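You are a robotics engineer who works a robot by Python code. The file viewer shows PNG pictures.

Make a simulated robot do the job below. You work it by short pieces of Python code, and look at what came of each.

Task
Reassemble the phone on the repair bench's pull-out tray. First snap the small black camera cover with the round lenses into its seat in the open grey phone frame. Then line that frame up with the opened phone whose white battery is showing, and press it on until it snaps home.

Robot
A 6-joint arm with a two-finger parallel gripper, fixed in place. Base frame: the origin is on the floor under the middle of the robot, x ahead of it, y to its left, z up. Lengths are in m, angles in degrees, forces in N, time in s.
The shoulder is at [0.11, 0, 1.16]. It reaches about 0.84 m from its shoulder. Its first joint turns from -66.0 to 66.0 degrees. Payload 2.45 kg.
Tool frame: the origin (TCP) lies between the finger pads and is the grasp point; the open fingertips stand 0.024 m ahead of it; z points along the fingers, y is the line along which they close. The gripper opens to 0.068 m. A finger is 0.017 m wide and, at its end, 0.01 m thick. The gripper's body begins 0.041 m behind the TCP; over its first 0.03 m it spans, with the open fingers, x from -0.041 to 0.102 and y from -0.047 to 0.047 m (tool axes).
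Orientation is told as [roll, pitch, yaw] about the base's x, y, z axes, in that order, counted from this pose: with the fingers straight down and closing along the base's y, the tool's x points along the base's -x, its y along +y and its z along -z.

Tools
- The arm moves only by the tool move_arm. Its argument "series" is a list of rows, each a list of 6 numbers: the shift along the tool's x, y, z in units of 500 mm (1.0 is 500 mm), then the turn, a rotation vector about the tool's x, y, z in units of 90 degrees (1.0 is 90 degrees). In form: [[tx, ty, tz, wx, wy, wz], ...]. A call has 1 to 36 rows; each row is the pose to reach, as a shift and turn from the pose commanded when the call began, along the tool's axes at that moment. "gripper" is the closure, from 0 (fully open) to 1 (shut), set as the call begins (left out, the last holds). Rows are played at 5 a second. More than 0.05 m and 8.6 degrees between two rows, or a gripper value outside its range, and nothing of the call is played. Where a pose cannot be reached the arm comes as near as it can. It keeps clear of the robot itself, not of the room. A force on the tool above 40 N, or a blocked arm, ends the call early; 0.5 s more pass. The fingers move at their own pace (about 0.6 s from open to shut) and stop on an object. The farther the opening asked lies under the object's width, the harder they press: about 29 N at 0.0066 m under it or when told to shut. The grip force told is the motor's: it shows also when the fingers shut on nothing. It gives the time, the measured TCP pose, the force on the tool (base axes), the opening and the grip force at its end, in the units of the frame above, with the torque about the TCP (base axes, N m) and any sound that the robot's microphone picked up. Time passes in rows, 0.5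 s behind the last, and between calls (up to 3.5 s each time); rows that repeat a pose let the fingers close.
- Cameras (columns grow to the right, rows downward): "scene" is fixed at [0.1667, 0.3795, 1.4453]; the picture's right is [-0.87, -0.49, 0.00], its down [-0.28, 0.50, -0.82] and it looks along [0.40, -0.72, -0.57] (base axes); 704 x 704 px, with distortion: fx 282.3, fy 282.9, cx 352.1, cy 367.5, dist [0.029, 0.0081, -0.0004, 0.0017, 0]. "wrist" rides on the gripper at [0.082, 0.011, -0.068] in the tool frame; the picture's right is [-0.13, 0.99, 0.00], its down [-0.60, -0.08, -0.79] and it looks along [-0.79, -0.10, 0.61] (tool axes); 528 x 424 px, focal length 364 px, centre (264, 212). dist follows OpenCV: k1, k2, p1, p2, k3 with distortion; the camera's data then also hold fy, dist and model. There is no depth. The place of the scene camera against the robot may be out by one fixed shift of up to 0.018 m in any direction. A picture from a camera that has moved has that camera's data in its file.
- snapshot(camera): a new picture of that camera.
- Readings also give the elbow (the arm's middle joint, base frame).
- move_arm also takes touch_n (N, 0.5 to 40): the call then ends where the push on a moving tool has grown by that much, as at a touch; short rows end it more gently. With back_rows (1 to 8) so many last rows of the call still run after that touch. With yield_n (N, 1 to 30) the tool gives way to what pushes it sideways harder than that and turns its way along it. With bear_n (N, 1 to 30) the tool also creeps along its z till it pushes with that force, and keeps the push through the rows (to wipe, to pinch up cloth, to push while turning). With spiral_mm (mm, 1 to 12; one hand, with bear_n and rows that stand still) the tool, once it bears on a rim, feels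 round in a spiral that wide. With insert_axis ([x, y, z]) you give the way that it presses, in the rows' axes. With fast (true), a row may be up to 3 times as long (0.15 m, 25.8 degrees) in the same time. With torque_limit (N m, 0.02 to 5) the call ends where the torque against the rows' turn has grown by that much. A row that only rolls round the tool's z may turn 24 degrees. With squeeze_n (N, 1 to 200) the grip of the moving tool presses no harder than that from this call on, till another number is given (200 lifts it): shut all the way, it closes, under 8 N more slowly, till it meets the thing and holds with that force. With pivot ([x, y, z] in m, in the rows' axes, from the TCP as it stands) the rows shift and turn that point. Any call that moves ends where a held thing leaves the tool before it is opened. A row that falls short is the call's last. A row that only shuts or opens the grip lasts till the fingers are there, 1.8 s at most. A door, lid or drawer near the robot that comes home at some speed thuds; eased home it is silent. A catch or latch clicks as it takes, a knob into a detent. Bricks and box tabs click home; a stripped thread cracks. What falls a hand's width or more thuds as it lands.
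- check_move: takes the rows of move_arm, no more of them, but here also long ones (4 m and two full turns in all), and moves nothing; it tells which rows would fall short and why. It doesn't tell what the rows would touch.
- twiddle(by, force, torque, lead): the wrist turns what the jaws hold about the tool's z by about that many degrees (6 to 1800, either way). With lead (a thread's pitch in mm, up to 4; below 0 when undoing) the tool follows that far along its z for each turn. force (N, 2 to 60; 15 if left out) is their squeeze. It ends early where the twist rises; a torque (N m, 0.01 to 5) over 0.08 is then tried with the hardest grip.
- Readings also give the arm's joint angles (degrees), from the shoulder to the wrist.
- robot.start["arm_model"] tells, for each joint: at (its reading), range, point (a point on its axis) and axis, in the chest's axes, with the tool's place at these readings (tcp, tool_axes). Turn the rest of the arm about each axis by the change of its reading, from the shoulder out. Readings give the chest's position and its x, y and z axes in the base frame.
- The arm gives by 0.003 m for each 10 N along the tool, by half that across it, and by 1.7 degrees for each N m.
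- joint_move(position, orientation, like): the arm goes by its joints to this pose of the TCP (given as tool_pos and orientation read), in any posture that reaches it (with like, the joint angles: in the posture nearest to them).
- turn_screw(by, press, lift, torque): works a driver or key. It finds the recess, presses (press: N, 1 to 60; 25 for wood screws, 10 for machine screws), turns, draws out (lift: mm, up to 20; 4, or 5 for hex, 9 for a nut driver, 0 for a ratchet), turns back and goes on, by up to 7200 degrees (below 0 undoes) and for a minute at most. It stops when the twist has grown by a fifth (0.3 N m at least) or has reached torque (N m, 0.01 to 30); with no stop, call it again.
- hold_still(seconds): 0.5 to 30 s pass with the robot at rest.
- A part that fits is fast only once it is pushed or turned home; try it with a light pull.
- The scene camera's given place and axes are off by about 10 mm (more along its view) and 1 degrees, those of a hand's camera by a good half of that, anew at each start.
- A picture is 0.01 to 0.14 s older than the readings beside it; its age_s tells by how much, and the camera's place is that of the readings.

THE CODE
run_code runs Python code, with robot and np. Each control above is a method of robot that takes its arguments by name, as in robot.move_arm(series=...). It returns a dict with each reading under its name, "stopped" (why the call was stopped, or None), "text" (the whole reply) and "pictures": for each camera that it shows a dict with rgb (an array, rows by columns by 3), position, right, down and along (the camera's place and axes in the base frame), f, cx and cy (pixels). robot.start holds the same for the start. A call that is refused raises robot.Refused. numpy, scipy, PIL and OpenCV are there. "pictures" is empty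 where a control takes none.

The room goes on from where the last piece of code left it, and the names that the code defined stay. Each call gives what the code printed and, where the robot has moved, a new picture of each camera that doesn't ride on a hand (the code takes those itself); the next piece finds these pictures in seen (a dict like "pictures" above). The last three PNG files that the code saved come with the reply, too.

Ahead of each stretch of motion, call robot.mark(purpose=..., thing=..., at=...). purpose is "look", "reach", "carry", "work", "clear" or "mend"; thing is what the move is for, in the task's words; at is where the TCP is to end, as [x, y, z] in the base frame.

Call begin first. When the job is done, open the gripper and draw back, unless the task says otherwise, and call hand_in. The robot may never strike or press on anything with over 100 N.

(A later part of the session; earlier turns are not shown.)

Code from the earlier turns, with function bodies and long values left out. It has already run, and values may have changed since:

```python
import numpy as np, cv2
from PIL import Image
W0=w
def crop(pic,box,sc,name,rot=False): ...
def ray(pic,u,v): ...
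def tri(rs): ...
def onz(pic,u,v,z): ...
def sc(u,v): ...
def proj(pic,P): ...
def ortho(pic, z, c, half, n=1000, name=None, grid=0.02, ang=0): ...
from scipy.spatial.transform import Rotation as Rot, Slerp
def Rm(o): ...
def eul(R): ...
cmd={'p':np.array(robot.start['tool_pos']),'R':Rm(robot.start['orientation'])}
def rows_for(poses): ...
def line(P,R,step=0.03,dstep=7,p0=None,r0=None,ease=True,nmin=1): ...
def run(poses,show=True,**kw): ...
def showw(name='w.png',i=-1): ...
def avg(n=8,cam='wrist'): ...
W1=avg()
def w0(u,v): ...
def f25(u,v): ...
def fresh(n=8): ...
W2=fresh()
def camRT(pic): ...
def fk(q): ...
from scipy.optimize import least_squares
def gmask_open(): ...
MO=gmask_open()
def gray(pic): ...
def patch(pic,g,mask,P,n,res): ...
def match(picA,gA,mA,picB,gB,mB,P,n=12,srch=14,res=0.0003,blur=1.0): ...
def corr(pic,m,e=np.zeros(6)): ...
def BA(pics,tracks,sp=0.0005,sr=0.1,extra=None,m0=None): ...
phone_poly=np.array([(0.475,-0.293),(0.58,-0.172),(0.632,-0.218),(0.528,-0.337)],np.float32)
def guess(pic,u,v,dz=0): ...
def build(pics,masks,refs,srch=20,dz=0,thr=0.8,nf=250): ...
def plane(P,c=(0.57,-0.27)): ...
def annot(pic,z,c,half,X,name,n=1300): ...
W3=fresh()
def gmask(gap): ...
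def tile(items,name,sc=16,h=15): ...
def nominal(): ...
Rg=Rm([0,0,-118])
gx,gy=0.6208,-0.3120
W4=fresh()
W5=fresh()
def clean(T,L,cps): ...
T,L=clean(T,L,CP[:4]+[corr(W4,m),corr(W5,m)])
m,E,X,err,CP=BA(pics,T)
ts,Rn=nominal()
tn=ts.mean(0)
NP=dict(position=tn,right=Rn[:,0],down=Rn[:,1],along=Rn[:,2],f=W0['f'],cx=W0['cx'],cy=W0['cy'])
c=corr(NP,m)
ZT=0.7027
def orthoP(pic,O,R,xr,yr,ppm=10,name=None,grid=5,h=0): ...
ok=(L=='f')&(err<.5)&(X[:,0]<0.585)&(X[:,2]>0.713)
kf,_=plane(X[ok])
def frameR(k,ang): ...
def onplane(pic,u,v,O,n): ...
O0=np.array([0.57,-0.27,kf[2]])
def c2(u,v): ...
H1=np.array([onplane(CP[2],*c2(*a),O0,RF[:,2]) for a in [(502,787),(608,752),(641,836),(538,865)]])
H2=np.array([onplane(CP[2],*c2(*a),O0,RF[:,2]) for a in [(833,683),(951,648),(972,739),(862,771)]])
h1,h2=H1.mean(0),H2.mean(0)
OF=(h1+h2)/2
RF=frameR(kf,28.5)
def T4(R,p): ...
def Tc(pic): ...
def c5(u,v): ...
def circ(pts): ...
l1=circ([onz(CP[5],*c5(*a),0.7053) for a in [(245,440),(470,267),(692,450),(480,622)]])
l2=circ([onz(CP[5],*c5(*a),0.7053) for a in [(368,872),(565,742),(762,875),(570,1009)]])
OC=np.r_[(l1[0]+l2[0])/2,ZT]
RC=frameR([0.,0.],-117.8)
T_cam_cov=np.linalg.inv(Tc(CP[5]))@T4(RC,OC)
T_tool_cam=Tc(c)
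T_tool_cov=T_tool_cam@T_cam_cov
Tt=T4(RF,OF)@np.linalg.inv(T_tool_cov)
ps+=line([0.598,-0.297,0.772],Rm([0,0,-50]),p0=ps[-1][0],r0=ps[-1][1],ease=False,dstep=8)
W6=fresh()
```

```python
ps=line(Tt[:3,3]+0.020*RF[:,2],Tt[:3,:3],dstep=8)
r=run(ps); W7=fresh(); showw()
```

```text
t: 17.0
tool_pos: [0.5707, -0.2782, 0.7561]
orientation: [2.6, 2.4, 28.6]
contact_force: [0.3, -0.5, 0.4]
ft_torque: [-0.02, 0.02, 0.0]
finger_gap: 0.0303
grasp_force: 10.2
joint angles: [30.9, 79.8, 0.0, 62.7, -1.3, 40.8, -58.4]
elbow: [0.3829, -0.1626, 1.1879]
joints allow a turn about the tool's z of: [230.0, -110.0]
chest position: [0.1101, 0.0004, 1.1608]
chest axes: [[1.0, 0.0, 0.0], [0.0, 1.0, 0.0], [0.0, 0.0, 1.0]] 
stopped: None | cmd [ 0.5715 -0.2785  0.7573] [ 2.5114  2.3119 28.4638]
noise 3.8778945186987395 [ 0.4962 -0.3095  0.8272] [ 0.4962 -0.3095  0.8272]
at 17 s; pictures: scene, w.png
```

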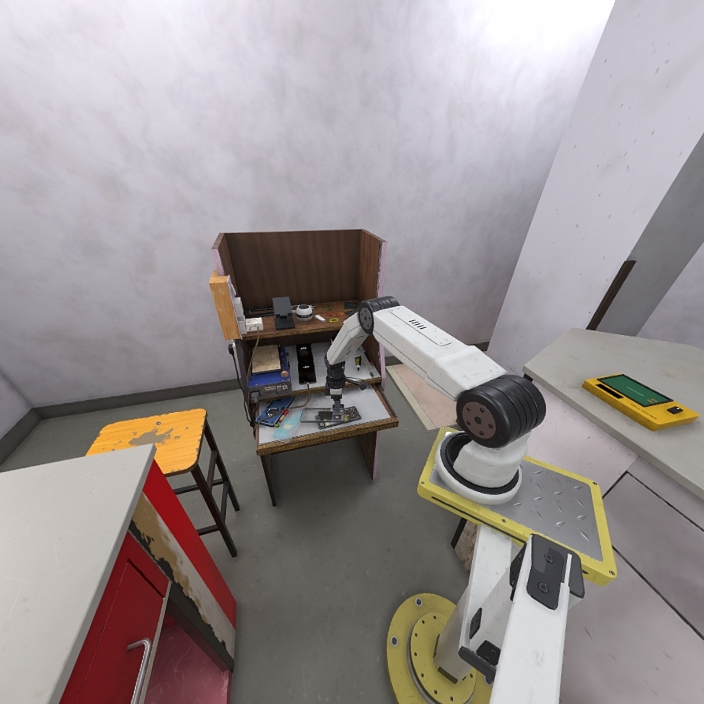

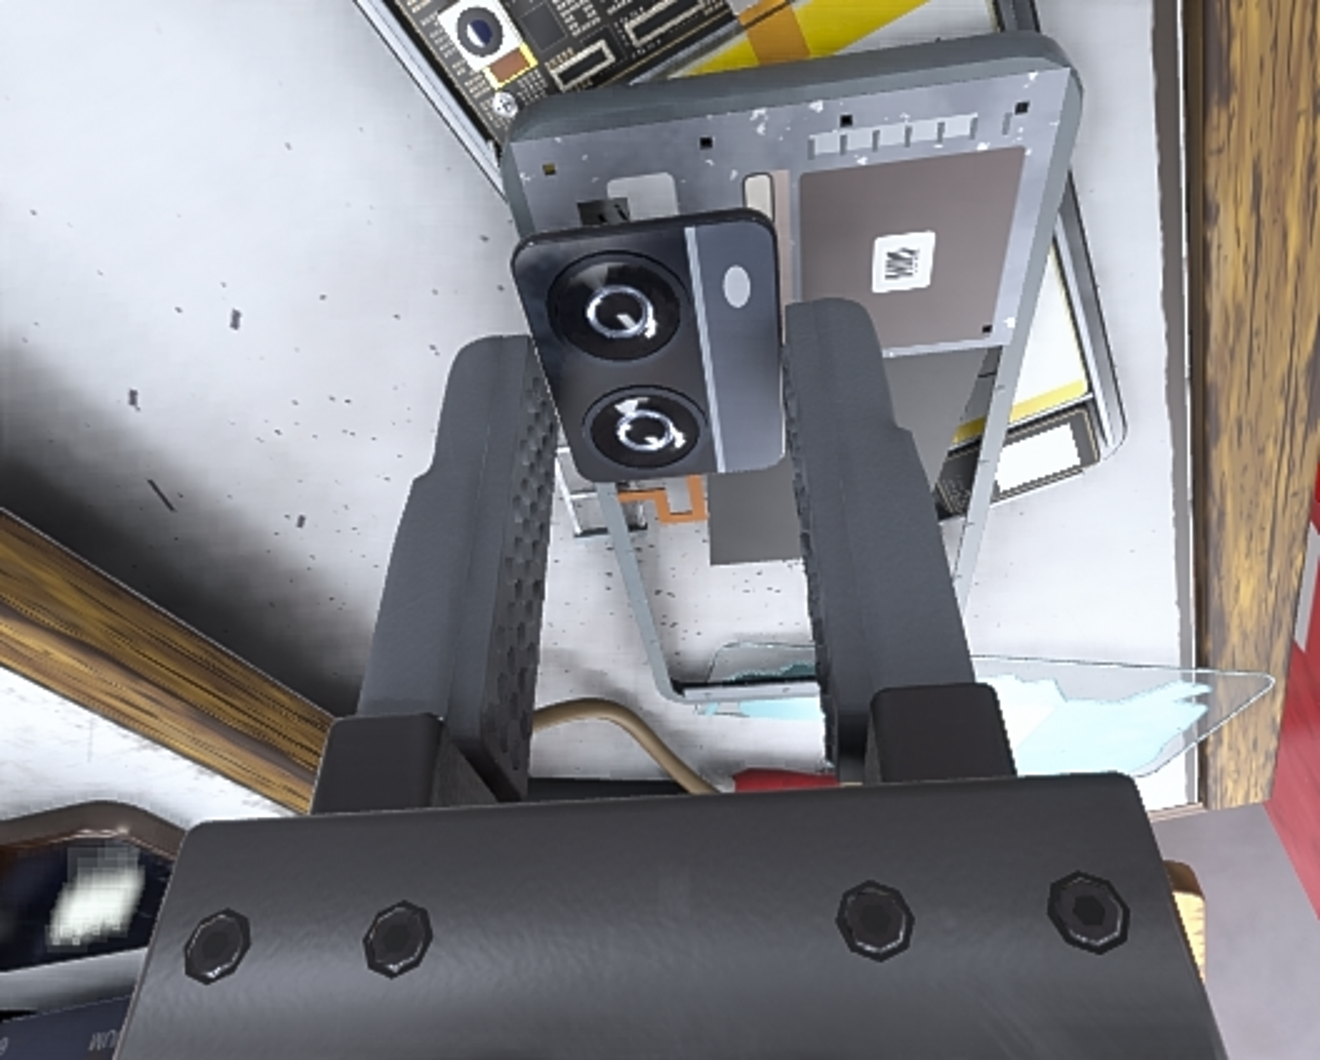

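```python
MC=gmask(0.0303).copy(); cv2.fillPoly(MC,[np.round(np.array([(500,235),(785,195),(795,475),(570,495)])/2.5).astype(np.int32)],0)
def guess(pic,u,v,dz=0):
    P=onplane(pic,u,v,OF,RF[:,2]); q=RF.T@(P-OF)*1e3
    if -25<q[0]<137 and -12<q[1]<62 and (q[0]<60 or q[0]>120): return P,'f'
    P=onz(pic,u,v,ZT+0.006)
    if cv2.pointPolygonTest(phone_poly,(float(P[0]),float(P[1])),False)>0: return P,'p'
    P=onz(pic,u,v,ZT); q=RC.T@(P-OC)*1e3
    if abs(q[0])<26 and -16<q[1]<26: return P,'c'
    return P,'t'
pics=[W0,W1,W2,W3,W4,W5,W6,W7];masks=[MO]*3+[gmask(0.0423)]*2+[MC]*3
cp0=CP[:6]+[corr(W6,m),corr(W7,m)]
T,L=build(cp0,masks,[7,4,3,6,2,1],nf=400,srch=12)
k=[i for i in range(len(T)) if L[i]!='c'];T=[T[i] for i in k];L=L[k]
def clean(T,L,cps,tol=0.0015):
    keep=[]
    for i,t in enumerate(T):
        if len(t)<2: continue
        rs=[ray(cps[k],*uv) for k,uv in t.items()]
        ang=max(np.degrees(np.arccos(np.clip(a[1]@b[1],-1,1))) for a in rs for b in rs)
        if ang<4: continue
        P,e=tri(rs)
        if 0.69<P[2]<0.73 and max(e)<tol: keep.append(i)
    return [T[i] for i in keep],L[keep]
T,L=clean(T,L,cp0)
m,E,X,err,CP=BA(pics,T)
for l in 'fpt': print(l,plane(X[(L==l)&(err<.6)]))
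def update():
    global ts,Rn,tn,NP,c,ZT,kf,RF,OF,OC,RC,T_cam_cov,T_tool_cam,T_tool_cov
    ts,Rn=nominal(); tn=ts.mean(0)
    NP=dict(position=tn,right=Rn[:,0],down=Rn[:,1],along=Rn[:,2],f=W0['f'],cx=W0['cx'],cy=W0['cy']); c=corr(NP,m)
    kt=plane(X[(L=='t')&(err<.6)],(0.62,-0.31))[0]; ZT=kt[2]
    ok=(L=='f')&(err<.5)&(X[:,0]<0.585)&(X[:,2]>ZT+0.0105); kf,_=plane(X[ok])
    RF=frameR(kf,28.5);O0=np.array([0.57,-0.27,kf[2]])
    h1=np.mean([onplane(CP[2],*c2(*a),O0,RF[:,2]) for a in [(502,787),(608,752),(641,836),(538,865)]],0)
    h2=np.mean([onplane(CP[2],*c2(*a),O0,RF[:,2]) for a in [(833,683),(951,648),(972,739),(862,771)]],0)
    OF=(h1+h2)/2; print('holes',OF,np.linalg.norm(h2-h1),np.degrees(np.arctan2(*(h2-h1)[[1,0]])))
    l1=circ([onz(CP[5],*c5(*a),ZT+0.0026) for a in [(245,440),(470,267),(692,450),(480,622)]]);l2=circ([onz(CP[5],*c5(*a),ZT+0.0026) for a in [(368,872),(565,742),(762,875),(570,1009)]])
    a=np.degrees(np.arctan2(*(l2[0]-l1[0])[::-1]));print('lens',np.linalg.norm(l1[0]-l2[0]),a,'ZT',ZT,'cam',c['position'])
    OC=np.r_[(l1[0]+l2[0])/2,ZT]; RC=frameR([0.,0.],a-0.1)
    T_cam_cov=np.linalg.inv(Tc(CP[5]))@T4(RC,OC); T_tool_cam=Tc(c);T_tool_cov=T_tool_cam@T_cam_cov
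update()
D=np.linalg.inv(T4(RF,OF))@Tc(CP[7])@T_cam_cov
print('cover in seat frame',D[:3,3]*1e3,Rot.from_matrix(D[:3,:3]).as_rotvec(degrees=True))
orthoP(CP[7],OF,RF,(-35,145),(-20,70),8,'w.png');orthoP(CP[7],OF,RF,(-35,35),(-20,70),12,'a.png');orthoP(CP[6],OF,RF,(-35,145),(-40,20),8,'b.png');
```

```text
n [189, 251, 221, 135, 125, 122, 115, 98] med px [0.2, 0.13, 0.12, 0.12, 0.11, 0.11, 0.11, 0.08]
mount mm [ 1.0101  1.368  -0.0516] deg [-0.3976 -0.5248  0.6899] f 0.00020126343788735948 sd [0.4476 2.3159 1.8478] [0.0581 0.1265 0.1192]
[[-0.26 -0.04 -0.17  0.    0.04 -0.05]
 [-0.02  0.14  0.61  0.02  0.1  -0.23]
 [ 0.41  0.44 -0.35  0.07  0.02  0.04]
 [-0.52 -0.47  0.03  0.05 -0.03  0.04]
 [ 0.67  0.14 -0.03 -0.07  0.06  0.03]
 [-0.29 -0.19  0.28 -0.    0.06 -0.02]
 [-0.27  0.05 -0.41 -0.02 -0.07  0.02]
 [ 0.31 -0.02  0.03 -0.08 -0.2   0.2 ]]
f (array([-0.057 ,  0.0192,  0.716 ]), np.float64(8.306575387317938e-05))
p (array([0.0082, 0.013 , 0.7085]), np.float64(0.00035733367621559875))
t (array([0.0009, 0.0012, 0.703 ]), np.float64(0.0001937084175553938))
holes [ 0.5716 -0.2827  0.7157] 0.021100216635944757 28.035240519755693
lens 0.020938063444415705 -118.11555697891866 ZT 0.7029788592567905 cam [ 0.082   0.0115 -0.0684]
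cover in seat frame [-2.0751  2.6363 19.2649] [-0.1848  0.0983 -0.6413]
at 17 s; pictures: w.png, a.png, b.png
```

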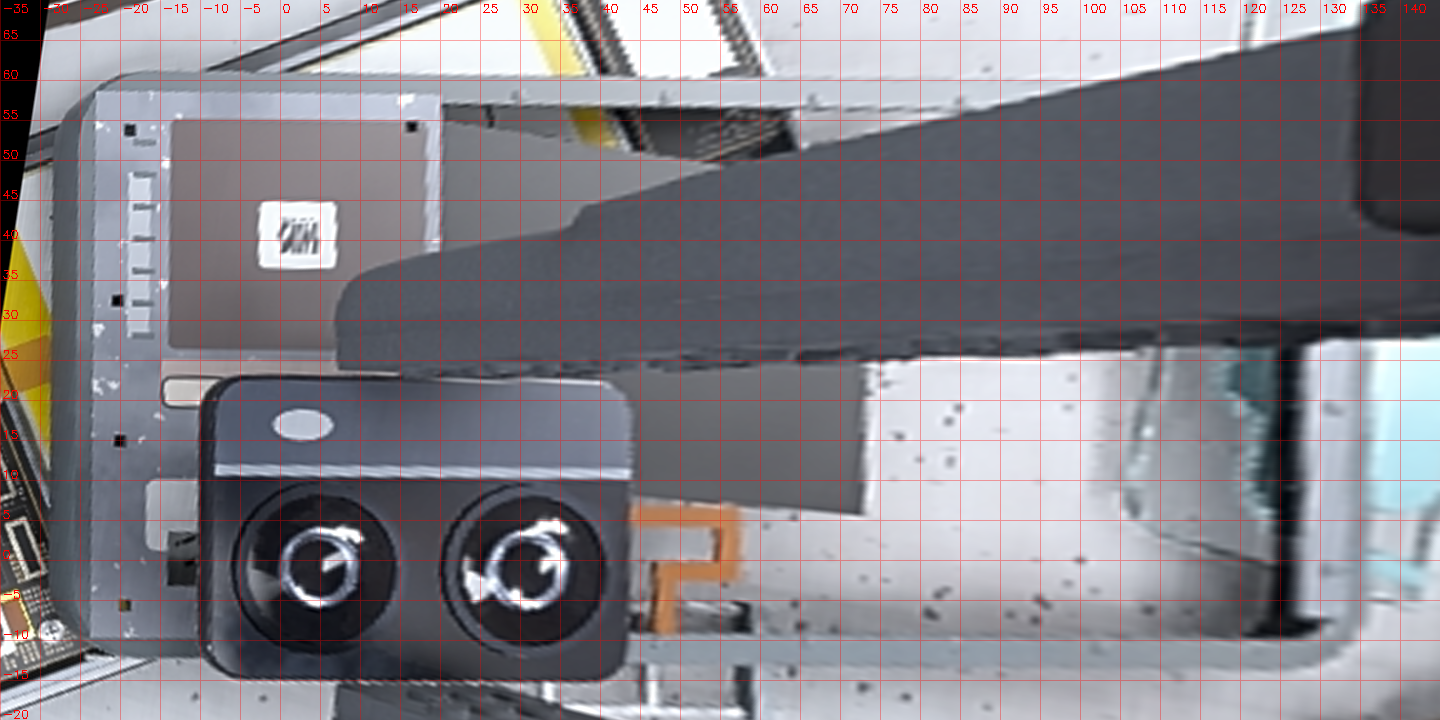

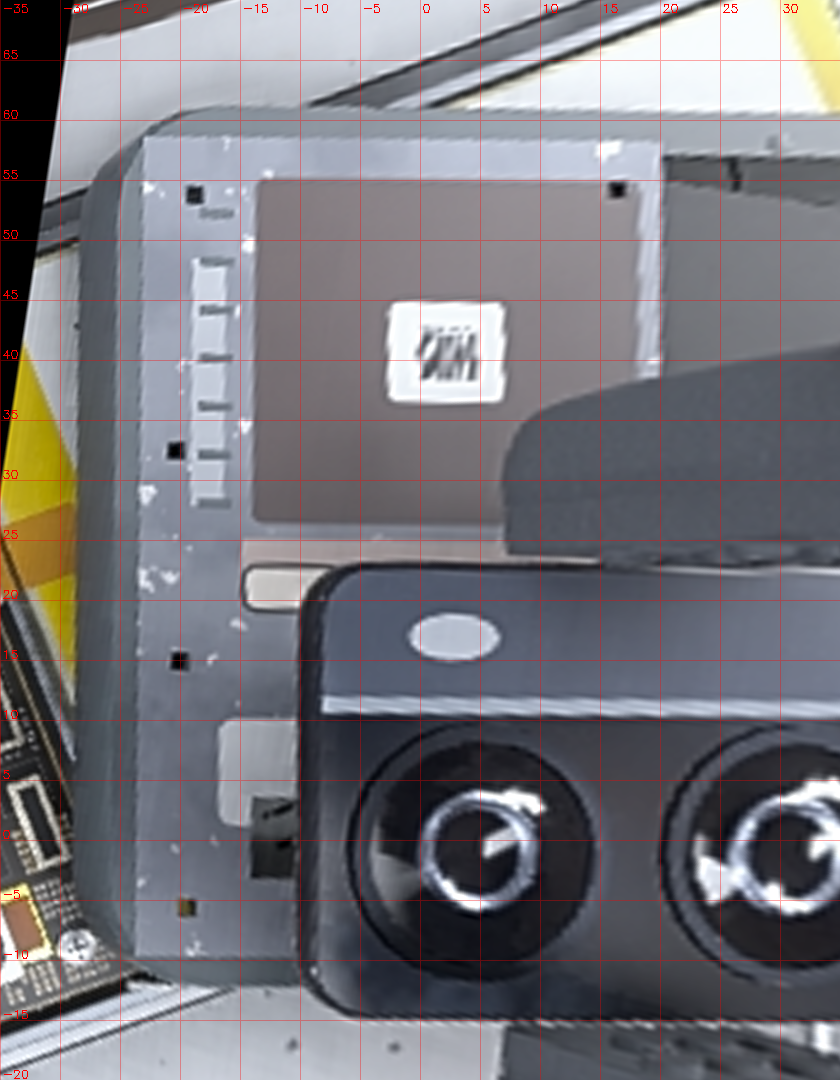

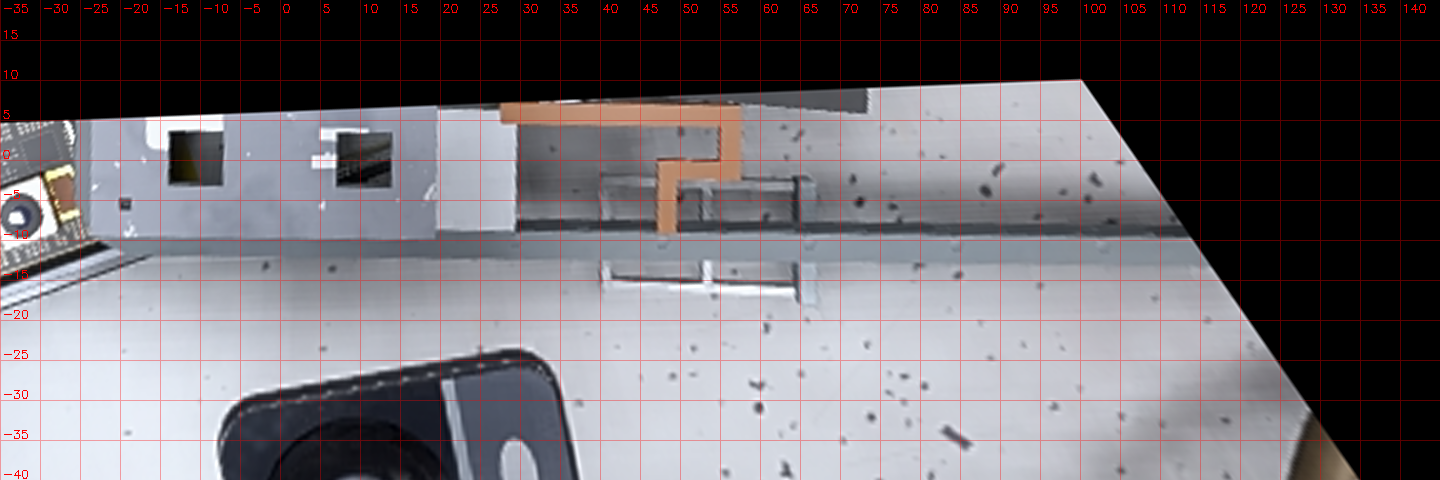

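```python
RF=frameR(kf,28.05); TF0=T4(RF,OF)
def mkpic(pic,Tw):
    q=dict(pic); q['position']=Tw[:3,3]; q['right'],q['down'],q['along']=Tw[:3,:3].T; return q
inv=np.linalg.inv
# reference views in the frame's own axes
FREF=[(mkpic(CP[i],inv(TF0)@Tc(CP[i])),gray(CP[i]),masks[i]) for i in (7,2,1)]
XF=(X[(L=='f')&(err<.6)]-OF)@RF; XF=XF[(np.abs(XF[:,2])<0.0004)&(XF[:,0]>-0.0225)&(XF[:,0]<0.02)&(XF[:,1]<0.057)&(XF[:,1]>-0.008)]
def locate(pic,mask,Toc,REF,XP,thr=0.75,srch=(16,6),wprior=0.02,verbose=True):
    g=gray(pic)
    T0=Toc.copy()
    for sr in srch:
        q=mkpic(pic,Toc);A=[];B=[]
        for P in XP:
            best=None
            for rp,rg,rm in REF:
                r=match(rp,rg,rm,q,g,mask,P,srch=sr,blur=1.3,n=10)
                if r and r[1]>thr and (best is None or r[1]>best[1]): best=r
            if best: A.append(P);B.append(best[0])
        A=np.array(A);B=np.array(B);cen=A.mean(0)
        def mk(x): 
            R=Rot.from_rotvec(x[3:]).as_matrix(); return T4(R,x[:3]+cen-R@cen)@T0
        s=least_squares(lambda x:np.r_[(proj(mkpic(pic,mk(x)),A)-B).ravel(),wprior*np.degrees(x[3:])],np.zeros(6),loss='soft_l1',f_scale=1,x_scale=[1e-3]*3+[1e-2]*3)
        s=least_squares(lambda x:np.r_[(proj(mkpic(pic,mk(x)),A)-B).ravel(),wprior*np.degrees(x[3:])],s.x,loss='cauchy',f_scale=0.3,x_scale=[1e-3]*3+[1e-2]*3)
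        Toc=mk(s.x)
    if verbose: print('locate n',len(A),'med',np.median(np.abs(s.fun[:-3])).round(3))
    return Toc
def pp(D,n=''): print(n,(D[:3,3]*1e3).round(2),Rot.from_matrix(D[:3,:3]).as_rotvec(degrees=True).round(2))
Tfc=locate(CP[7],MC,inv(TF0)@Tc(CP[7]),FREF[1:],XF); D=Tfc@T_cam_cov; pp(D,'cover in seat')
D=inv(TF0)@Tc(CP[7])@T_cam_cov; pp(D,'BA')
def goal_for(D,h):
    # tool command that brings the cover from D to h over the seat
    M=T_tool_cov@inv(D)@T4(np.eye(3),[0,0,h])@inv(T_tool_cov); return T4(cmd['R'],cmd['p'])@M
G=goal_for(D,0.004); print(G[:3,3],eul(G[:3,:3]))
r=run(line(G[:3,3],G[:3,:3],nmin=4)); W8=fresh(); showw()
Tfc=locate(corr(W8,m),MC,inv(TF0)@Tc(corr(W8,m)),FREF,XF); D=Tfc@T_cam_cov; pp(D,'cover in seat'); pp(inv(TF0)@Tc(corr(W8,m))@T_cam_cov,'by readings')
```

```text
locate n 22 med 0.088
cover in seat [-1.76  2.64 18.75] [ 0.12 -0.07  0.03]
BA [-2.1   2.62 19.26] [-0.19  0.1  -0.19]
[ 0.5737 -0.2795  0.7419] [ 2.7035  2.2047 28.6503]
t: 18.0
tool_pos: [0.5727, -0.279, 0.739]
orientation: [2.5, 2.5, 28.5]
contact_force: [0.5, 0.4, -0.5]
ft_torque: [-0.01, 0.0, 0.01]
finger_gap: 0.0303
grasp_force: 9.6
joint angles: [30.8, 83.0, 0.0, 59.2, -1.2, 41.2, -58.3]
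elbow: [0.3833, -0.1639, 1.169]
joints allow a turn about the tool's z of: [230.0, -110.0]
chest position: [0.1101, 0.0004, 1.1608]
chest axes: [[1.0, 0.0, 0.0], [0.0, 1.0, 0.0], [0.0, 0.0, 1.0]] 
stopped: None | cmd [ 0.5737 -0.2795  0.7419] [ 2.7035  2.2047 28.6503]
noise 3.6341155452893603 [ 0.4992 -0.3107  0.8117] [ 0.4992 -0.3107  0.8117]
locate n 21 med 0.07
cover in seat [0.94 0.08 3.07] [0.16 0.12 0.23]
by readings [ 0.4  -0.29  3.79] [-0.04  0.23  0.02]
at 18 s; pictures: scene, w.png
```

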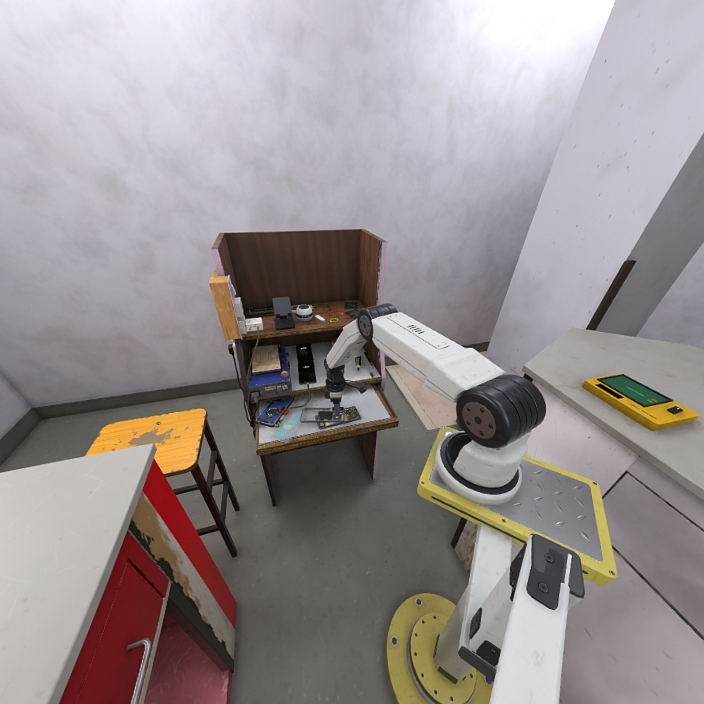

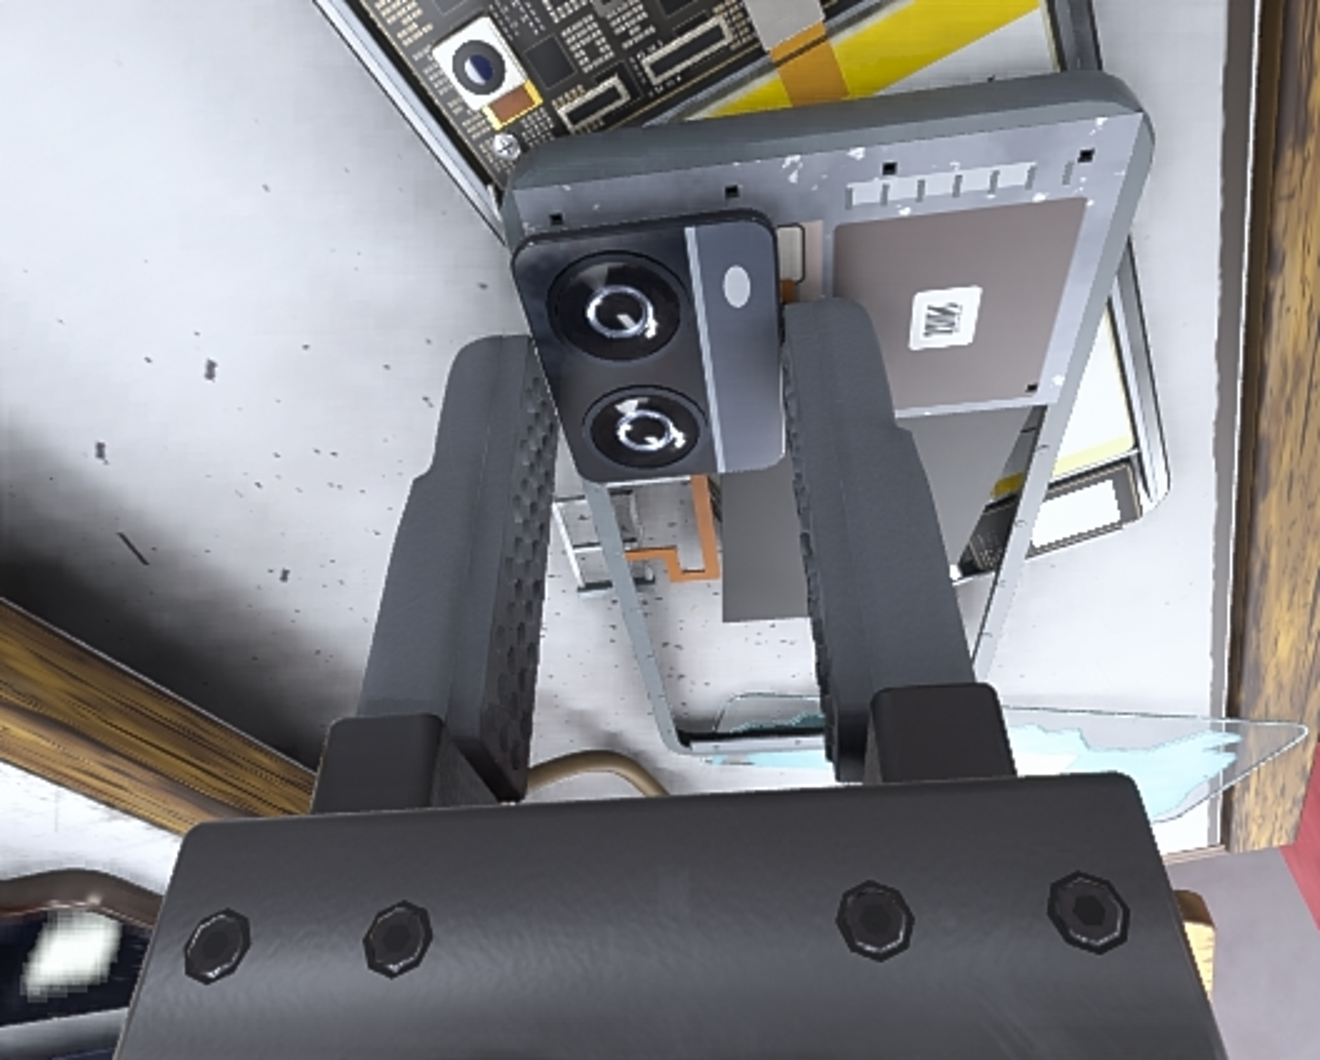

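```python
D[:3,3]=[0.0008,0,0.0032]
G=goal_for(D,0.002)
ps=[(G[:3,3]-RF[:,2]*d,G[:3,:3]) for d in np.arange(0,0.0061,0.0006)]
r=run(ps,touch_n=3); W9=fresh(); showw()
Tfc=locate(corr(W9,m),MC,inv(TF0)@Tc(corr(W9,m)),FREF,XF); D=Tfc@T_cam_cov; pp(D,'cover in seat'); pp(inv(TF0)@Tc(corr(W9,m))@T_cam_cov,'by readings')
print([p[0] for p in ps])
```

```text
t: 20.4
tool_pos: [0.5712, -0.2797, 0.7369]
orientation: [2.5, 2.0, 28.4]
contact_force: [-0.1, -0.4, 0.4]
ft_torque: [0.0, 0.02, 0.01]
finger_gap: 0.0303
grasp_force: 10.0
joint angles: [31.0, 83.3, 0.0, 59.2, -0.7, 40.6, -58.9]
elbow: [0.384, -0.1624, 1.169]
joints allow a turn about the tool's z of: [230.0, -110.0]
chest position: [0.1101, 0.0004, 1.1608]
chest axes: [[1.0, 0.0, 0.0], [0.0, 1.0, 0.0], [0.0, 0.0, 1.0]]
heard: snap
stopped in row 9: the force on the tool changed by as much as was asked; the commanded pose now lies on the row's line, as far along as the tool got 
stopped: stopped in row 9: the force on the tool changed by as much as was asked; the commanded pose now lies on the row's line, as far along as the tool got | cmd [ 0.5712 -0.2797  0.7369] [ 2.5  2.  28.4]
noise 6.646783088324791 [ 0.4967 -0.3108  0.808 ] [ 0.4967 -0.3108  0.808 ]
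locate n 21 med 0.062
cover in seat [-0.36  0.06  0.02] [ 0.46 -0.07  0.27]
by readings [-0.95  0.64  0.66] [-0.03 -0.26  0.02]
[array([ 0.5728, -0.2799,  0.7407]), array([ 0.5728, -0.2798,  0.7401]), array([ 0.5728, -0.2798,  0.7395]), array([ 0.5727, -0.2798,  0.7389]), array([ 0.5727, -0.2798,  0.7383]), array([ 0.5727, -0.2798,  0.7378]), array([ 0.5726, -0.2798,  0.7372]), array([ 0.5726, -0.2798,  0.7366]), array([ 0.5726, -0.2798,  0.736 ]), array([ 0.5725, -0.2797,  0.7354]), array([ 0.5725, -0.2797,  0.7348])]
at 20 s; pictures: scene, w.png
```

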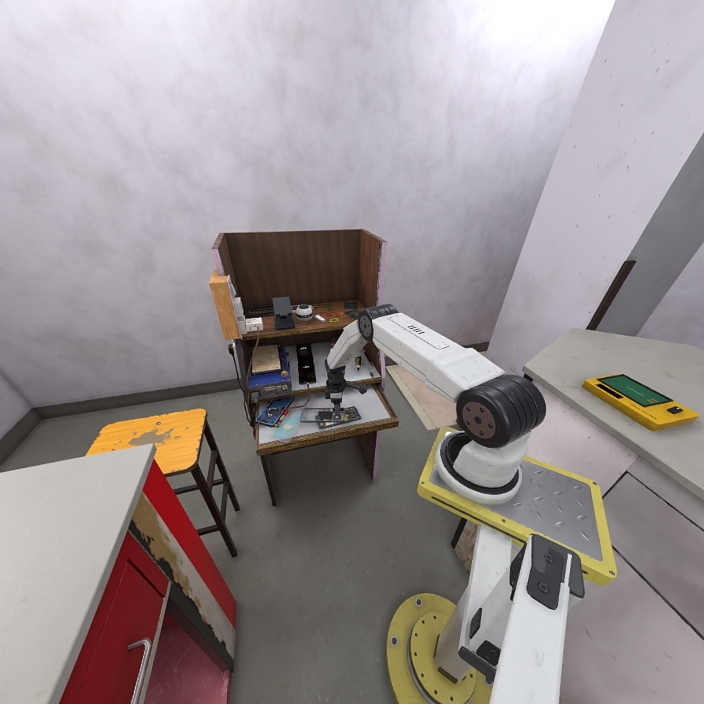

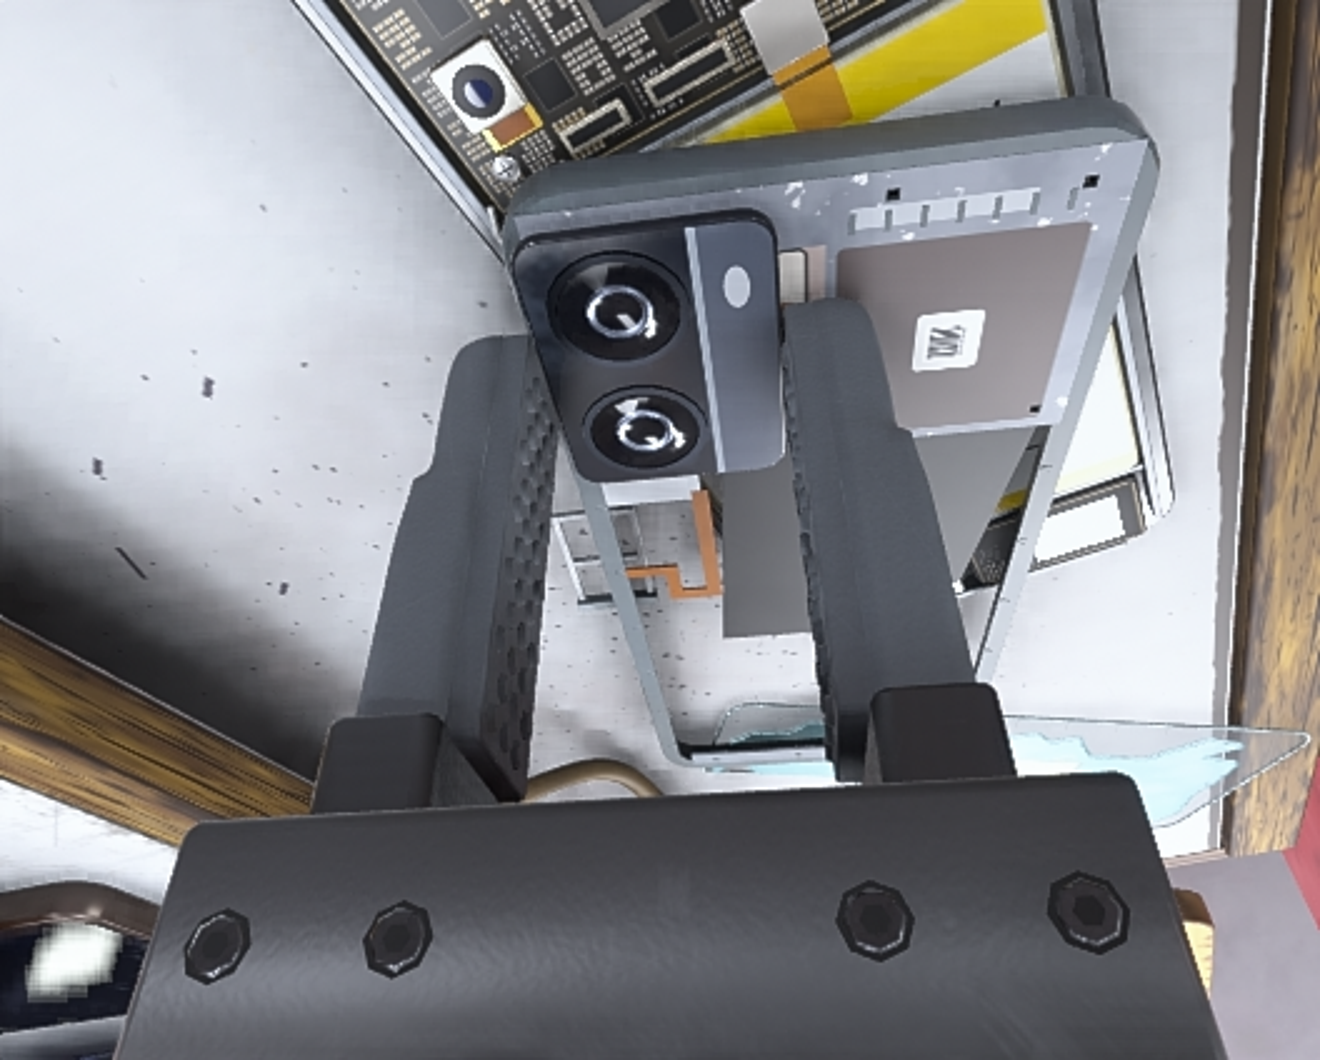

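```python
cam1=tri([ray(CP[2],50+800.5/6-.5,947.5/6-.5),ray(CP[6],*f25(187,133)),ray(CP[1],*f25(525,296))]);cam2=tri([ray(CP[2],50+974.5/6-.5,828.5/6-.5),ray(CP[6],*f25(312,90)),ray(CP[1],*f25(603,296)),ray(CP[7],*f25(480,31))])
print(cam1,cam2,np.linalg.norm(cam2[0]-cam1[0]),np.degrees(np.arctan2(*(cam2[0]-cam1[0])[[1,0]])))
OP=(cam1[0]+cam2[0])/2;OP[2]=ZT;RP=frameR([0.,0.],48.5)
orthoP(CP[1],OP,RP,(-35,145),(-20,70),8,'w.png',h=0.002);orthoP(CP[2],OP,RP,(-35,45),(-20,70),12,'a.png',h=0.002);orthoP(CP[1],OP,RP,(-35,145),(-20,70),8,'b.png',h=0.0055);
```

```text
(array([ 0.5322, -0.3245,  0.7098]), [np.float64(7.281986845274961e-05), np.float64(0.00023031406334651094), np.float64(0.00016745987942899435)]) (array([ 0.5461, -0.3087,  0.7096]), [np.float64(0.0001901841544656779), np.float64(9.199591516847176e-05), np.float64(0.00021602262686462885), np.float64(3.1280500731766786e-05)]) 0.021030199659082746 48.67789299677886
at 20 s; pictures: w.png, a.png, b.png
```

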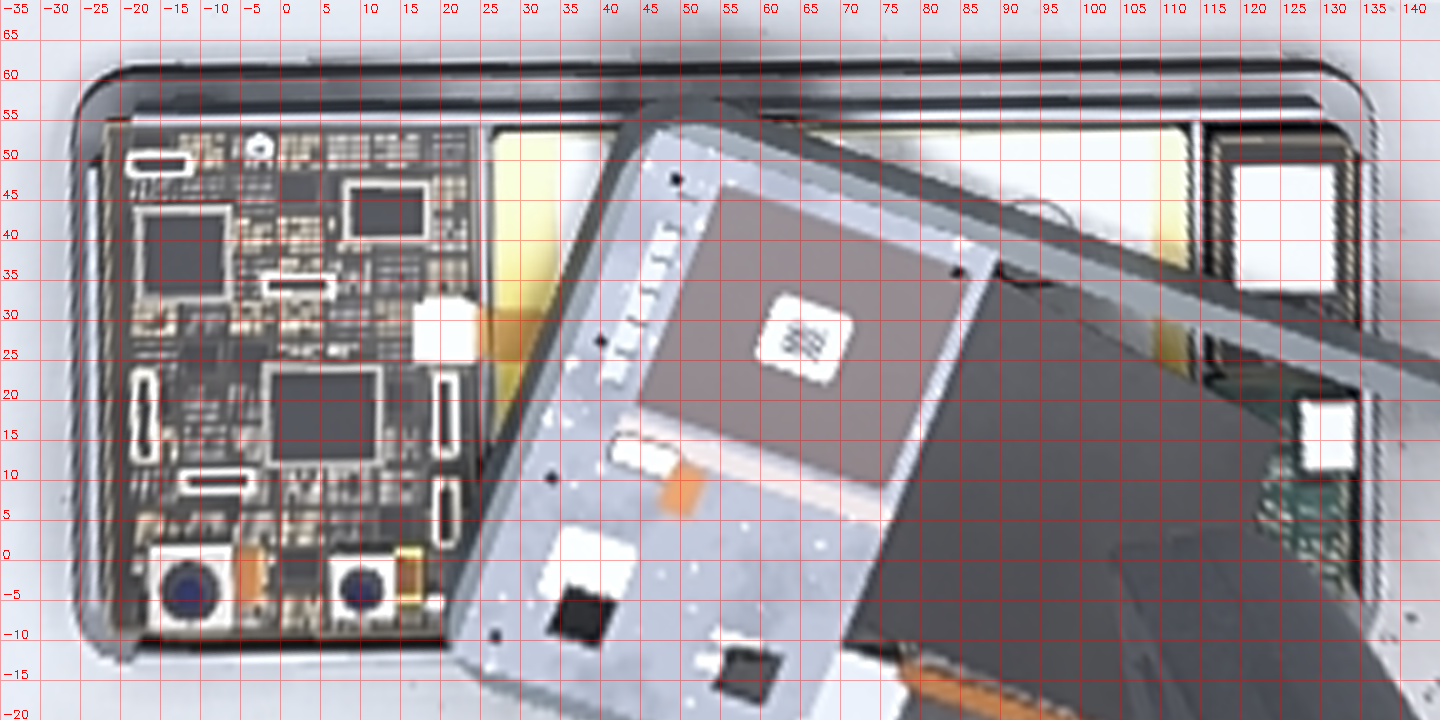

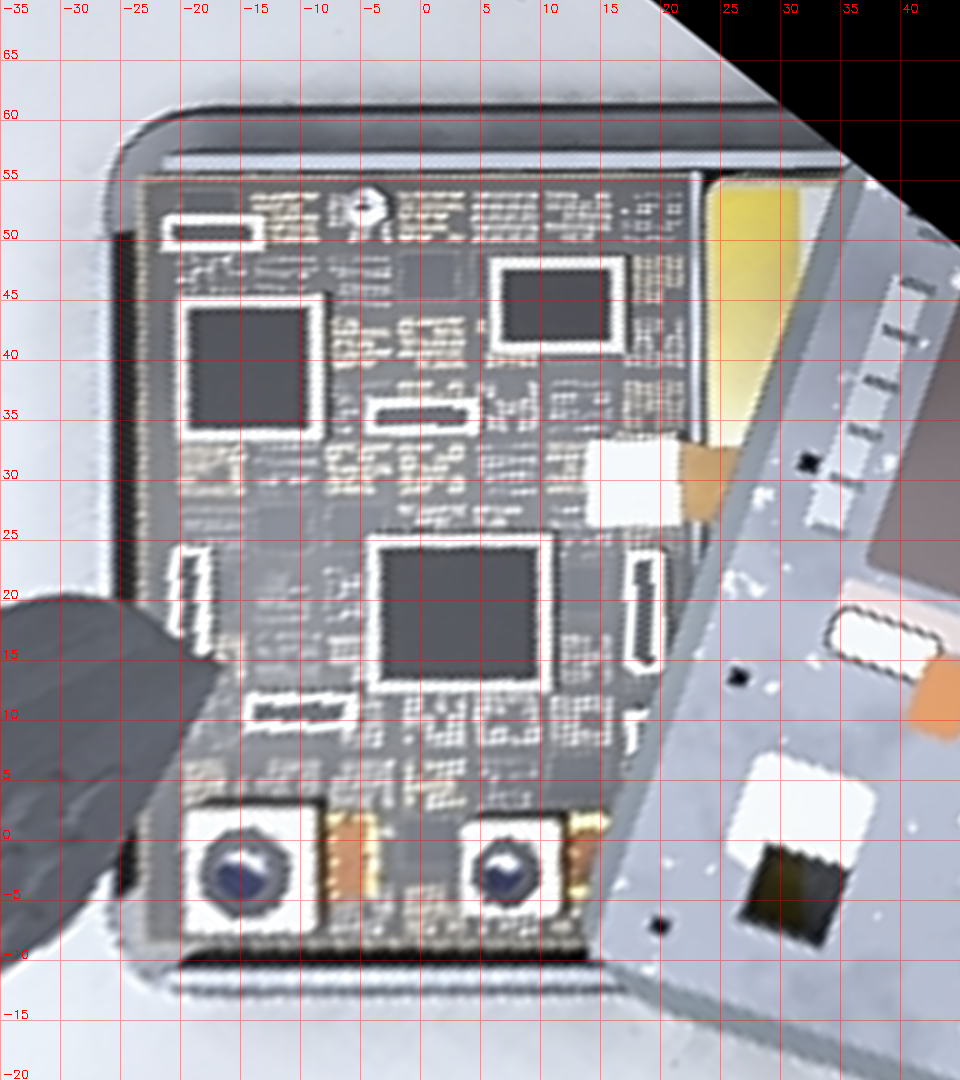

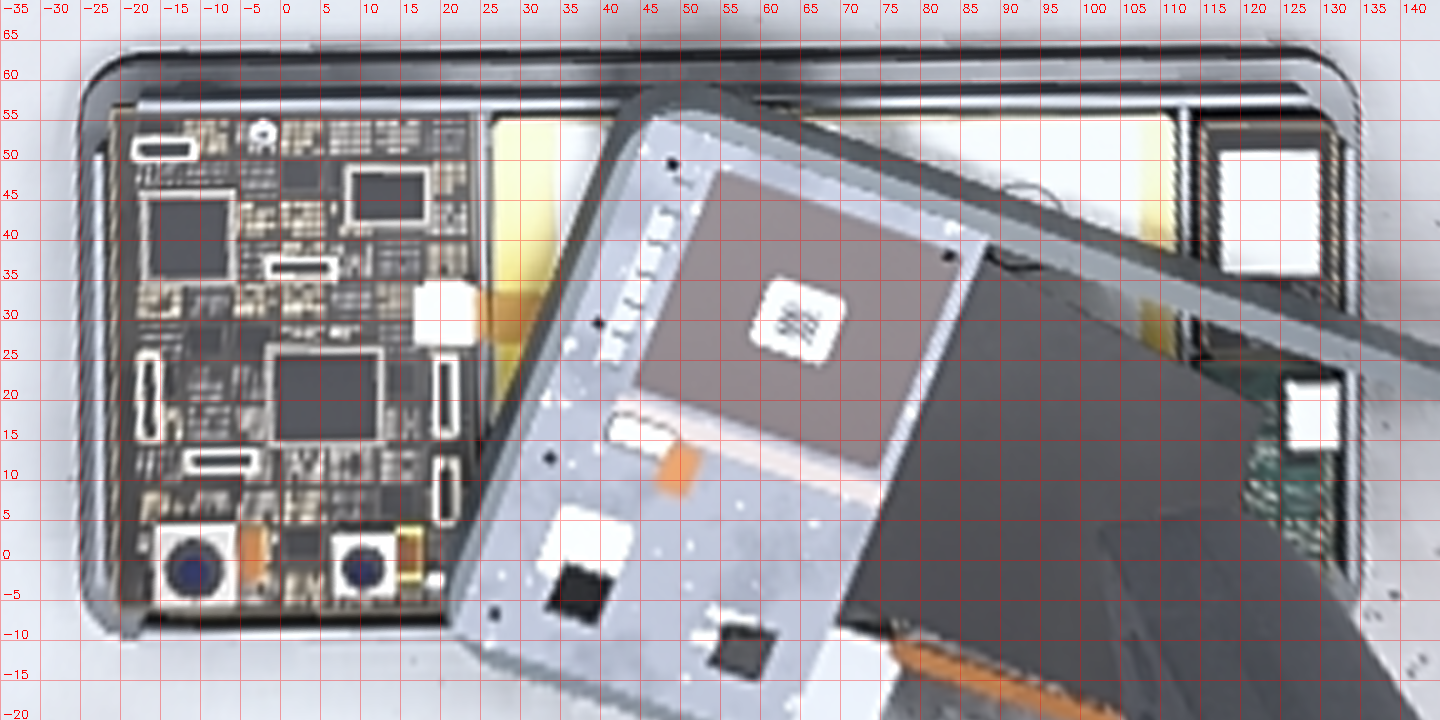

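```python
RP=frameR([0.,0.],48.65); TP0=T4(RP,OP)
cmd['p']=np.array([0.5727,-0.2798,0.7378]);cmd['R']=G[:3,:3]
p0=cmd['p'].copy();R1=cmd['R'].copy();nF=RF[:,2]
robot.mark(purpose='work',thing='small black camera cover',at=[float(x) for x in p0-0.002*nF])
r=run([(p0-nF*d,R1) for d in (0.0008,0.0016,0.002,0.002)],squeeze_n=20,gripper=1.0); W10=fresh()
def report(W,mask=None):
    global Tfc
    q=corr(W,m); Tfc=locate(q,MC if mask is None else mask,Tfc,FREF,XF); pp(Tfc@T_cam_cov,'nominal cover in seat'); pp(inv(TF0)@Tc(q)@inv(Tfc),'frame vs start'); pp(inv(TP0)@Tc(q)@inv(Tfc),'frame vs phone')
report(W10); showw()
```

```text
t: 21.4
tool_pos: [0.5716, -0.2798, 0.7366]
orientation: [2.4, 2.0, 28.4]
contact_force: [-1.0, -0.9, 5.9]
ft_torque: [0.01, 0.05, -0.02]
finger_gap: 0.0303
grasp_force: 17.1
joint angles: [31.0, 83.4, 0.0, 59.0, -0.7, 40.7, -58.9]
elbow: [0.3856, -0.1647, 1.1648]
joints allow a turn about the tool's z of: [230.0, -110.0]
chest position: [0.11, 0.0004, 1.1608]
chest axes: [[1.0, 0.0, 0.0001], [0.0, 1.0, 0.0], [-0.0001, 0.0, 1.0]] 
stopped: None | cmd [ 0.5726 -0.2798  0.7358] [ 2.5289  2.0917 28.4191]
noise 2.795021793402701 [ 0.497  -0.3109  0.8077] [ 0.497  -0.3109  0.8077]
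locate n 21 med 0.068
nominal cover in seat [-0.37  0.05  0.02] [ 0.4  -0.07  0.2 ]
frame vs start [-0.35  0.26  0.38] [-0.48 -0.19 -0.19]
frame vs phone [46.59 -1.64 13.1 ] [  2.34   1.7  -20.83]
at 21 s; pictures: scene, w.png
```

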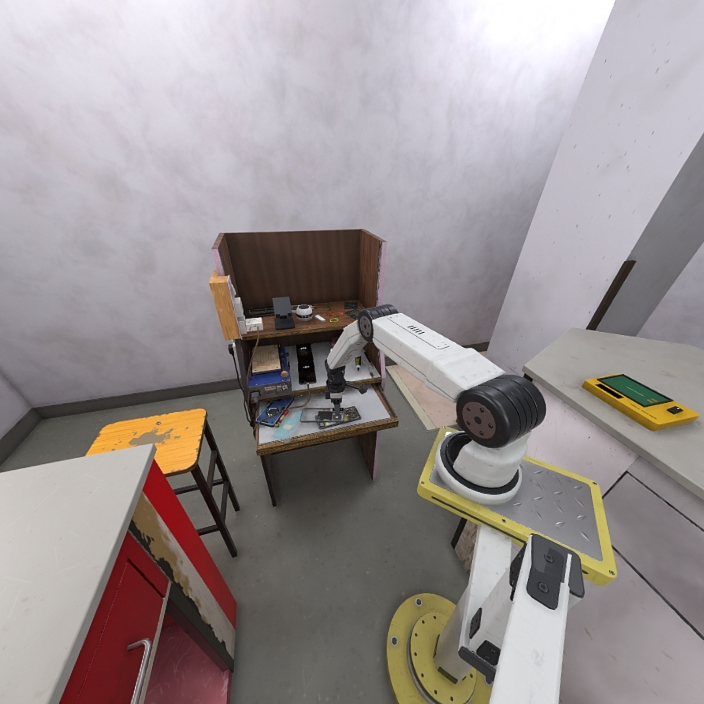

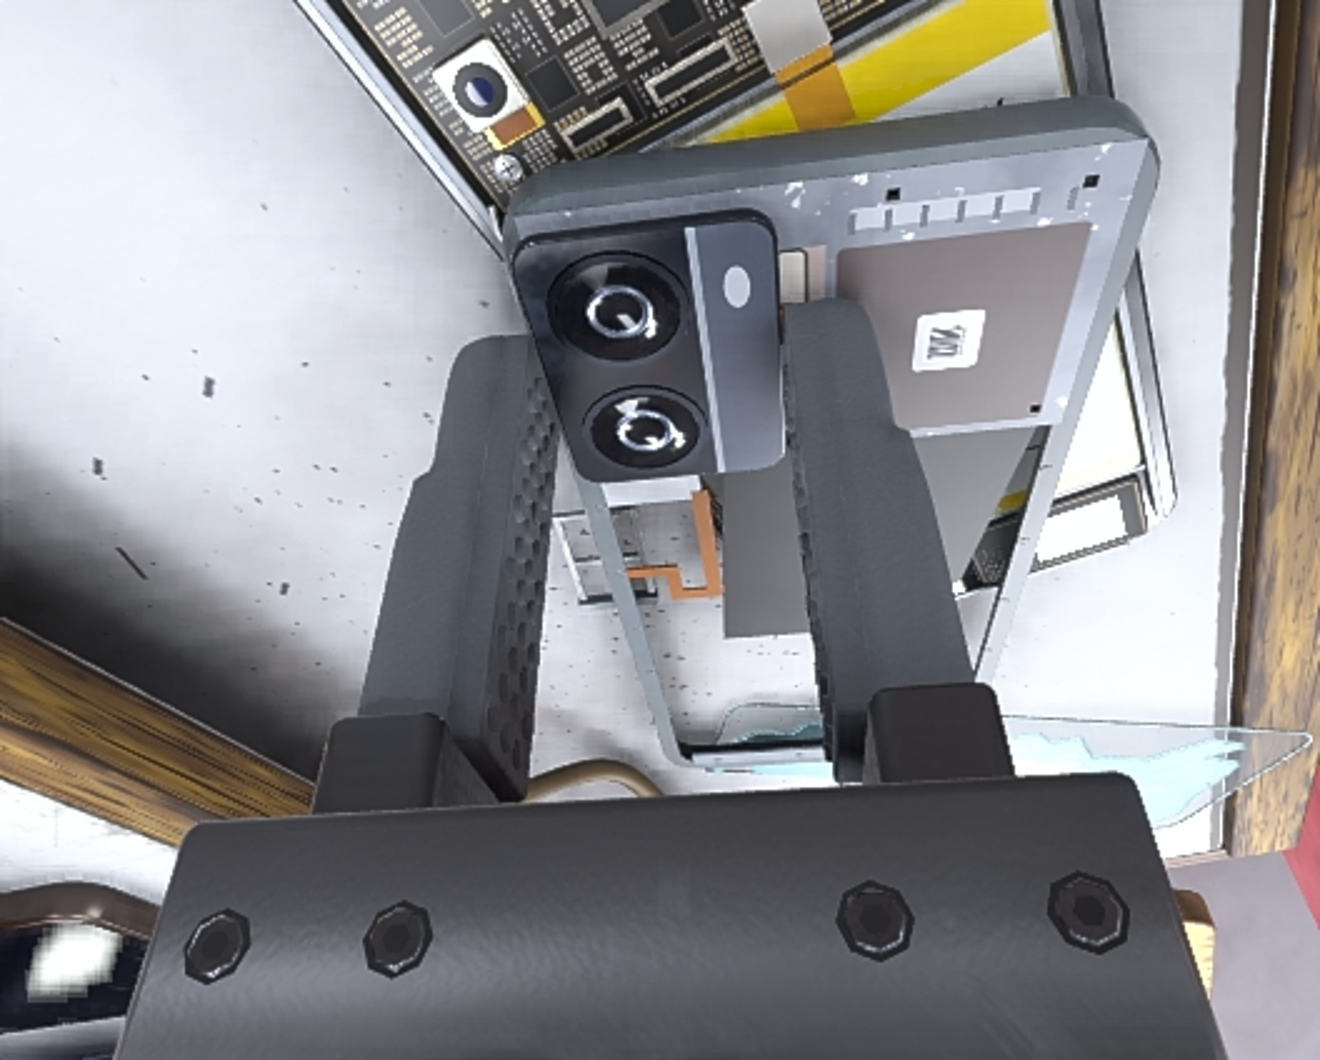

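```python
P1=p0+np.array([0,0,0.010])
robot.mark(purpose='work',thing='small black camera cover',at=[float(x) for x in P1])
ps=[(p0,R1),(p0+[0,0,0.0015],R1)]+line(P1,Rm([0,0,28.4]),p0=p0+[0,0,0.0015],r0=R1,nmin=4)
r=run(ps); W11=fresh(); showw(); report(W11)
```

```text
t: 23.1
tool_pos: [0.5728, -0.28, 0.7461]
orientation: [0.0, 0.1, 28.5]
contact_force: [-0.2, 0.1, 0.2]
ft_torque: [0.03, 0.0, 0.0]
finger_gap: 0.0303
grasp_force: 17.0
joint angles: [31.1, 80.3, 0.0, 63.9, -0.2, 35.9, -59.4]
elbow: [0.3801, -0.1651, 1.1861]
joints allow a turn about the tool's z of: [230.0, -110.0]
chest position: [0.1101, 0.0004, 1.1608]
chest axes: [[1.0, 0.0, 0.0], [0.0, 1.0, 0.0], [0.0, 0.0, 1.0]] 
stopped: None | cmd [ 0.5727 -0.2798  0.7478] [ 0.  -0.  28.4]
noise 7.741228726428396 [ 0.4943 -0.3096  0.8135] [ 0.4943 -0.3096  0.8135]
locate n 20 med 0.095
nominal cover in seat [-0.31  0.08  0.02] [ 0.32 -0.14  0.33]
frame vs start [ 0.36 -1.    9.4 ] [-2.94 -1.98 -0.37]
frame vs phone [47.01 -3.57 22.02] [ -0.42   0.38 -21.  ]
at 23 s; pictures: scene, w.png
```

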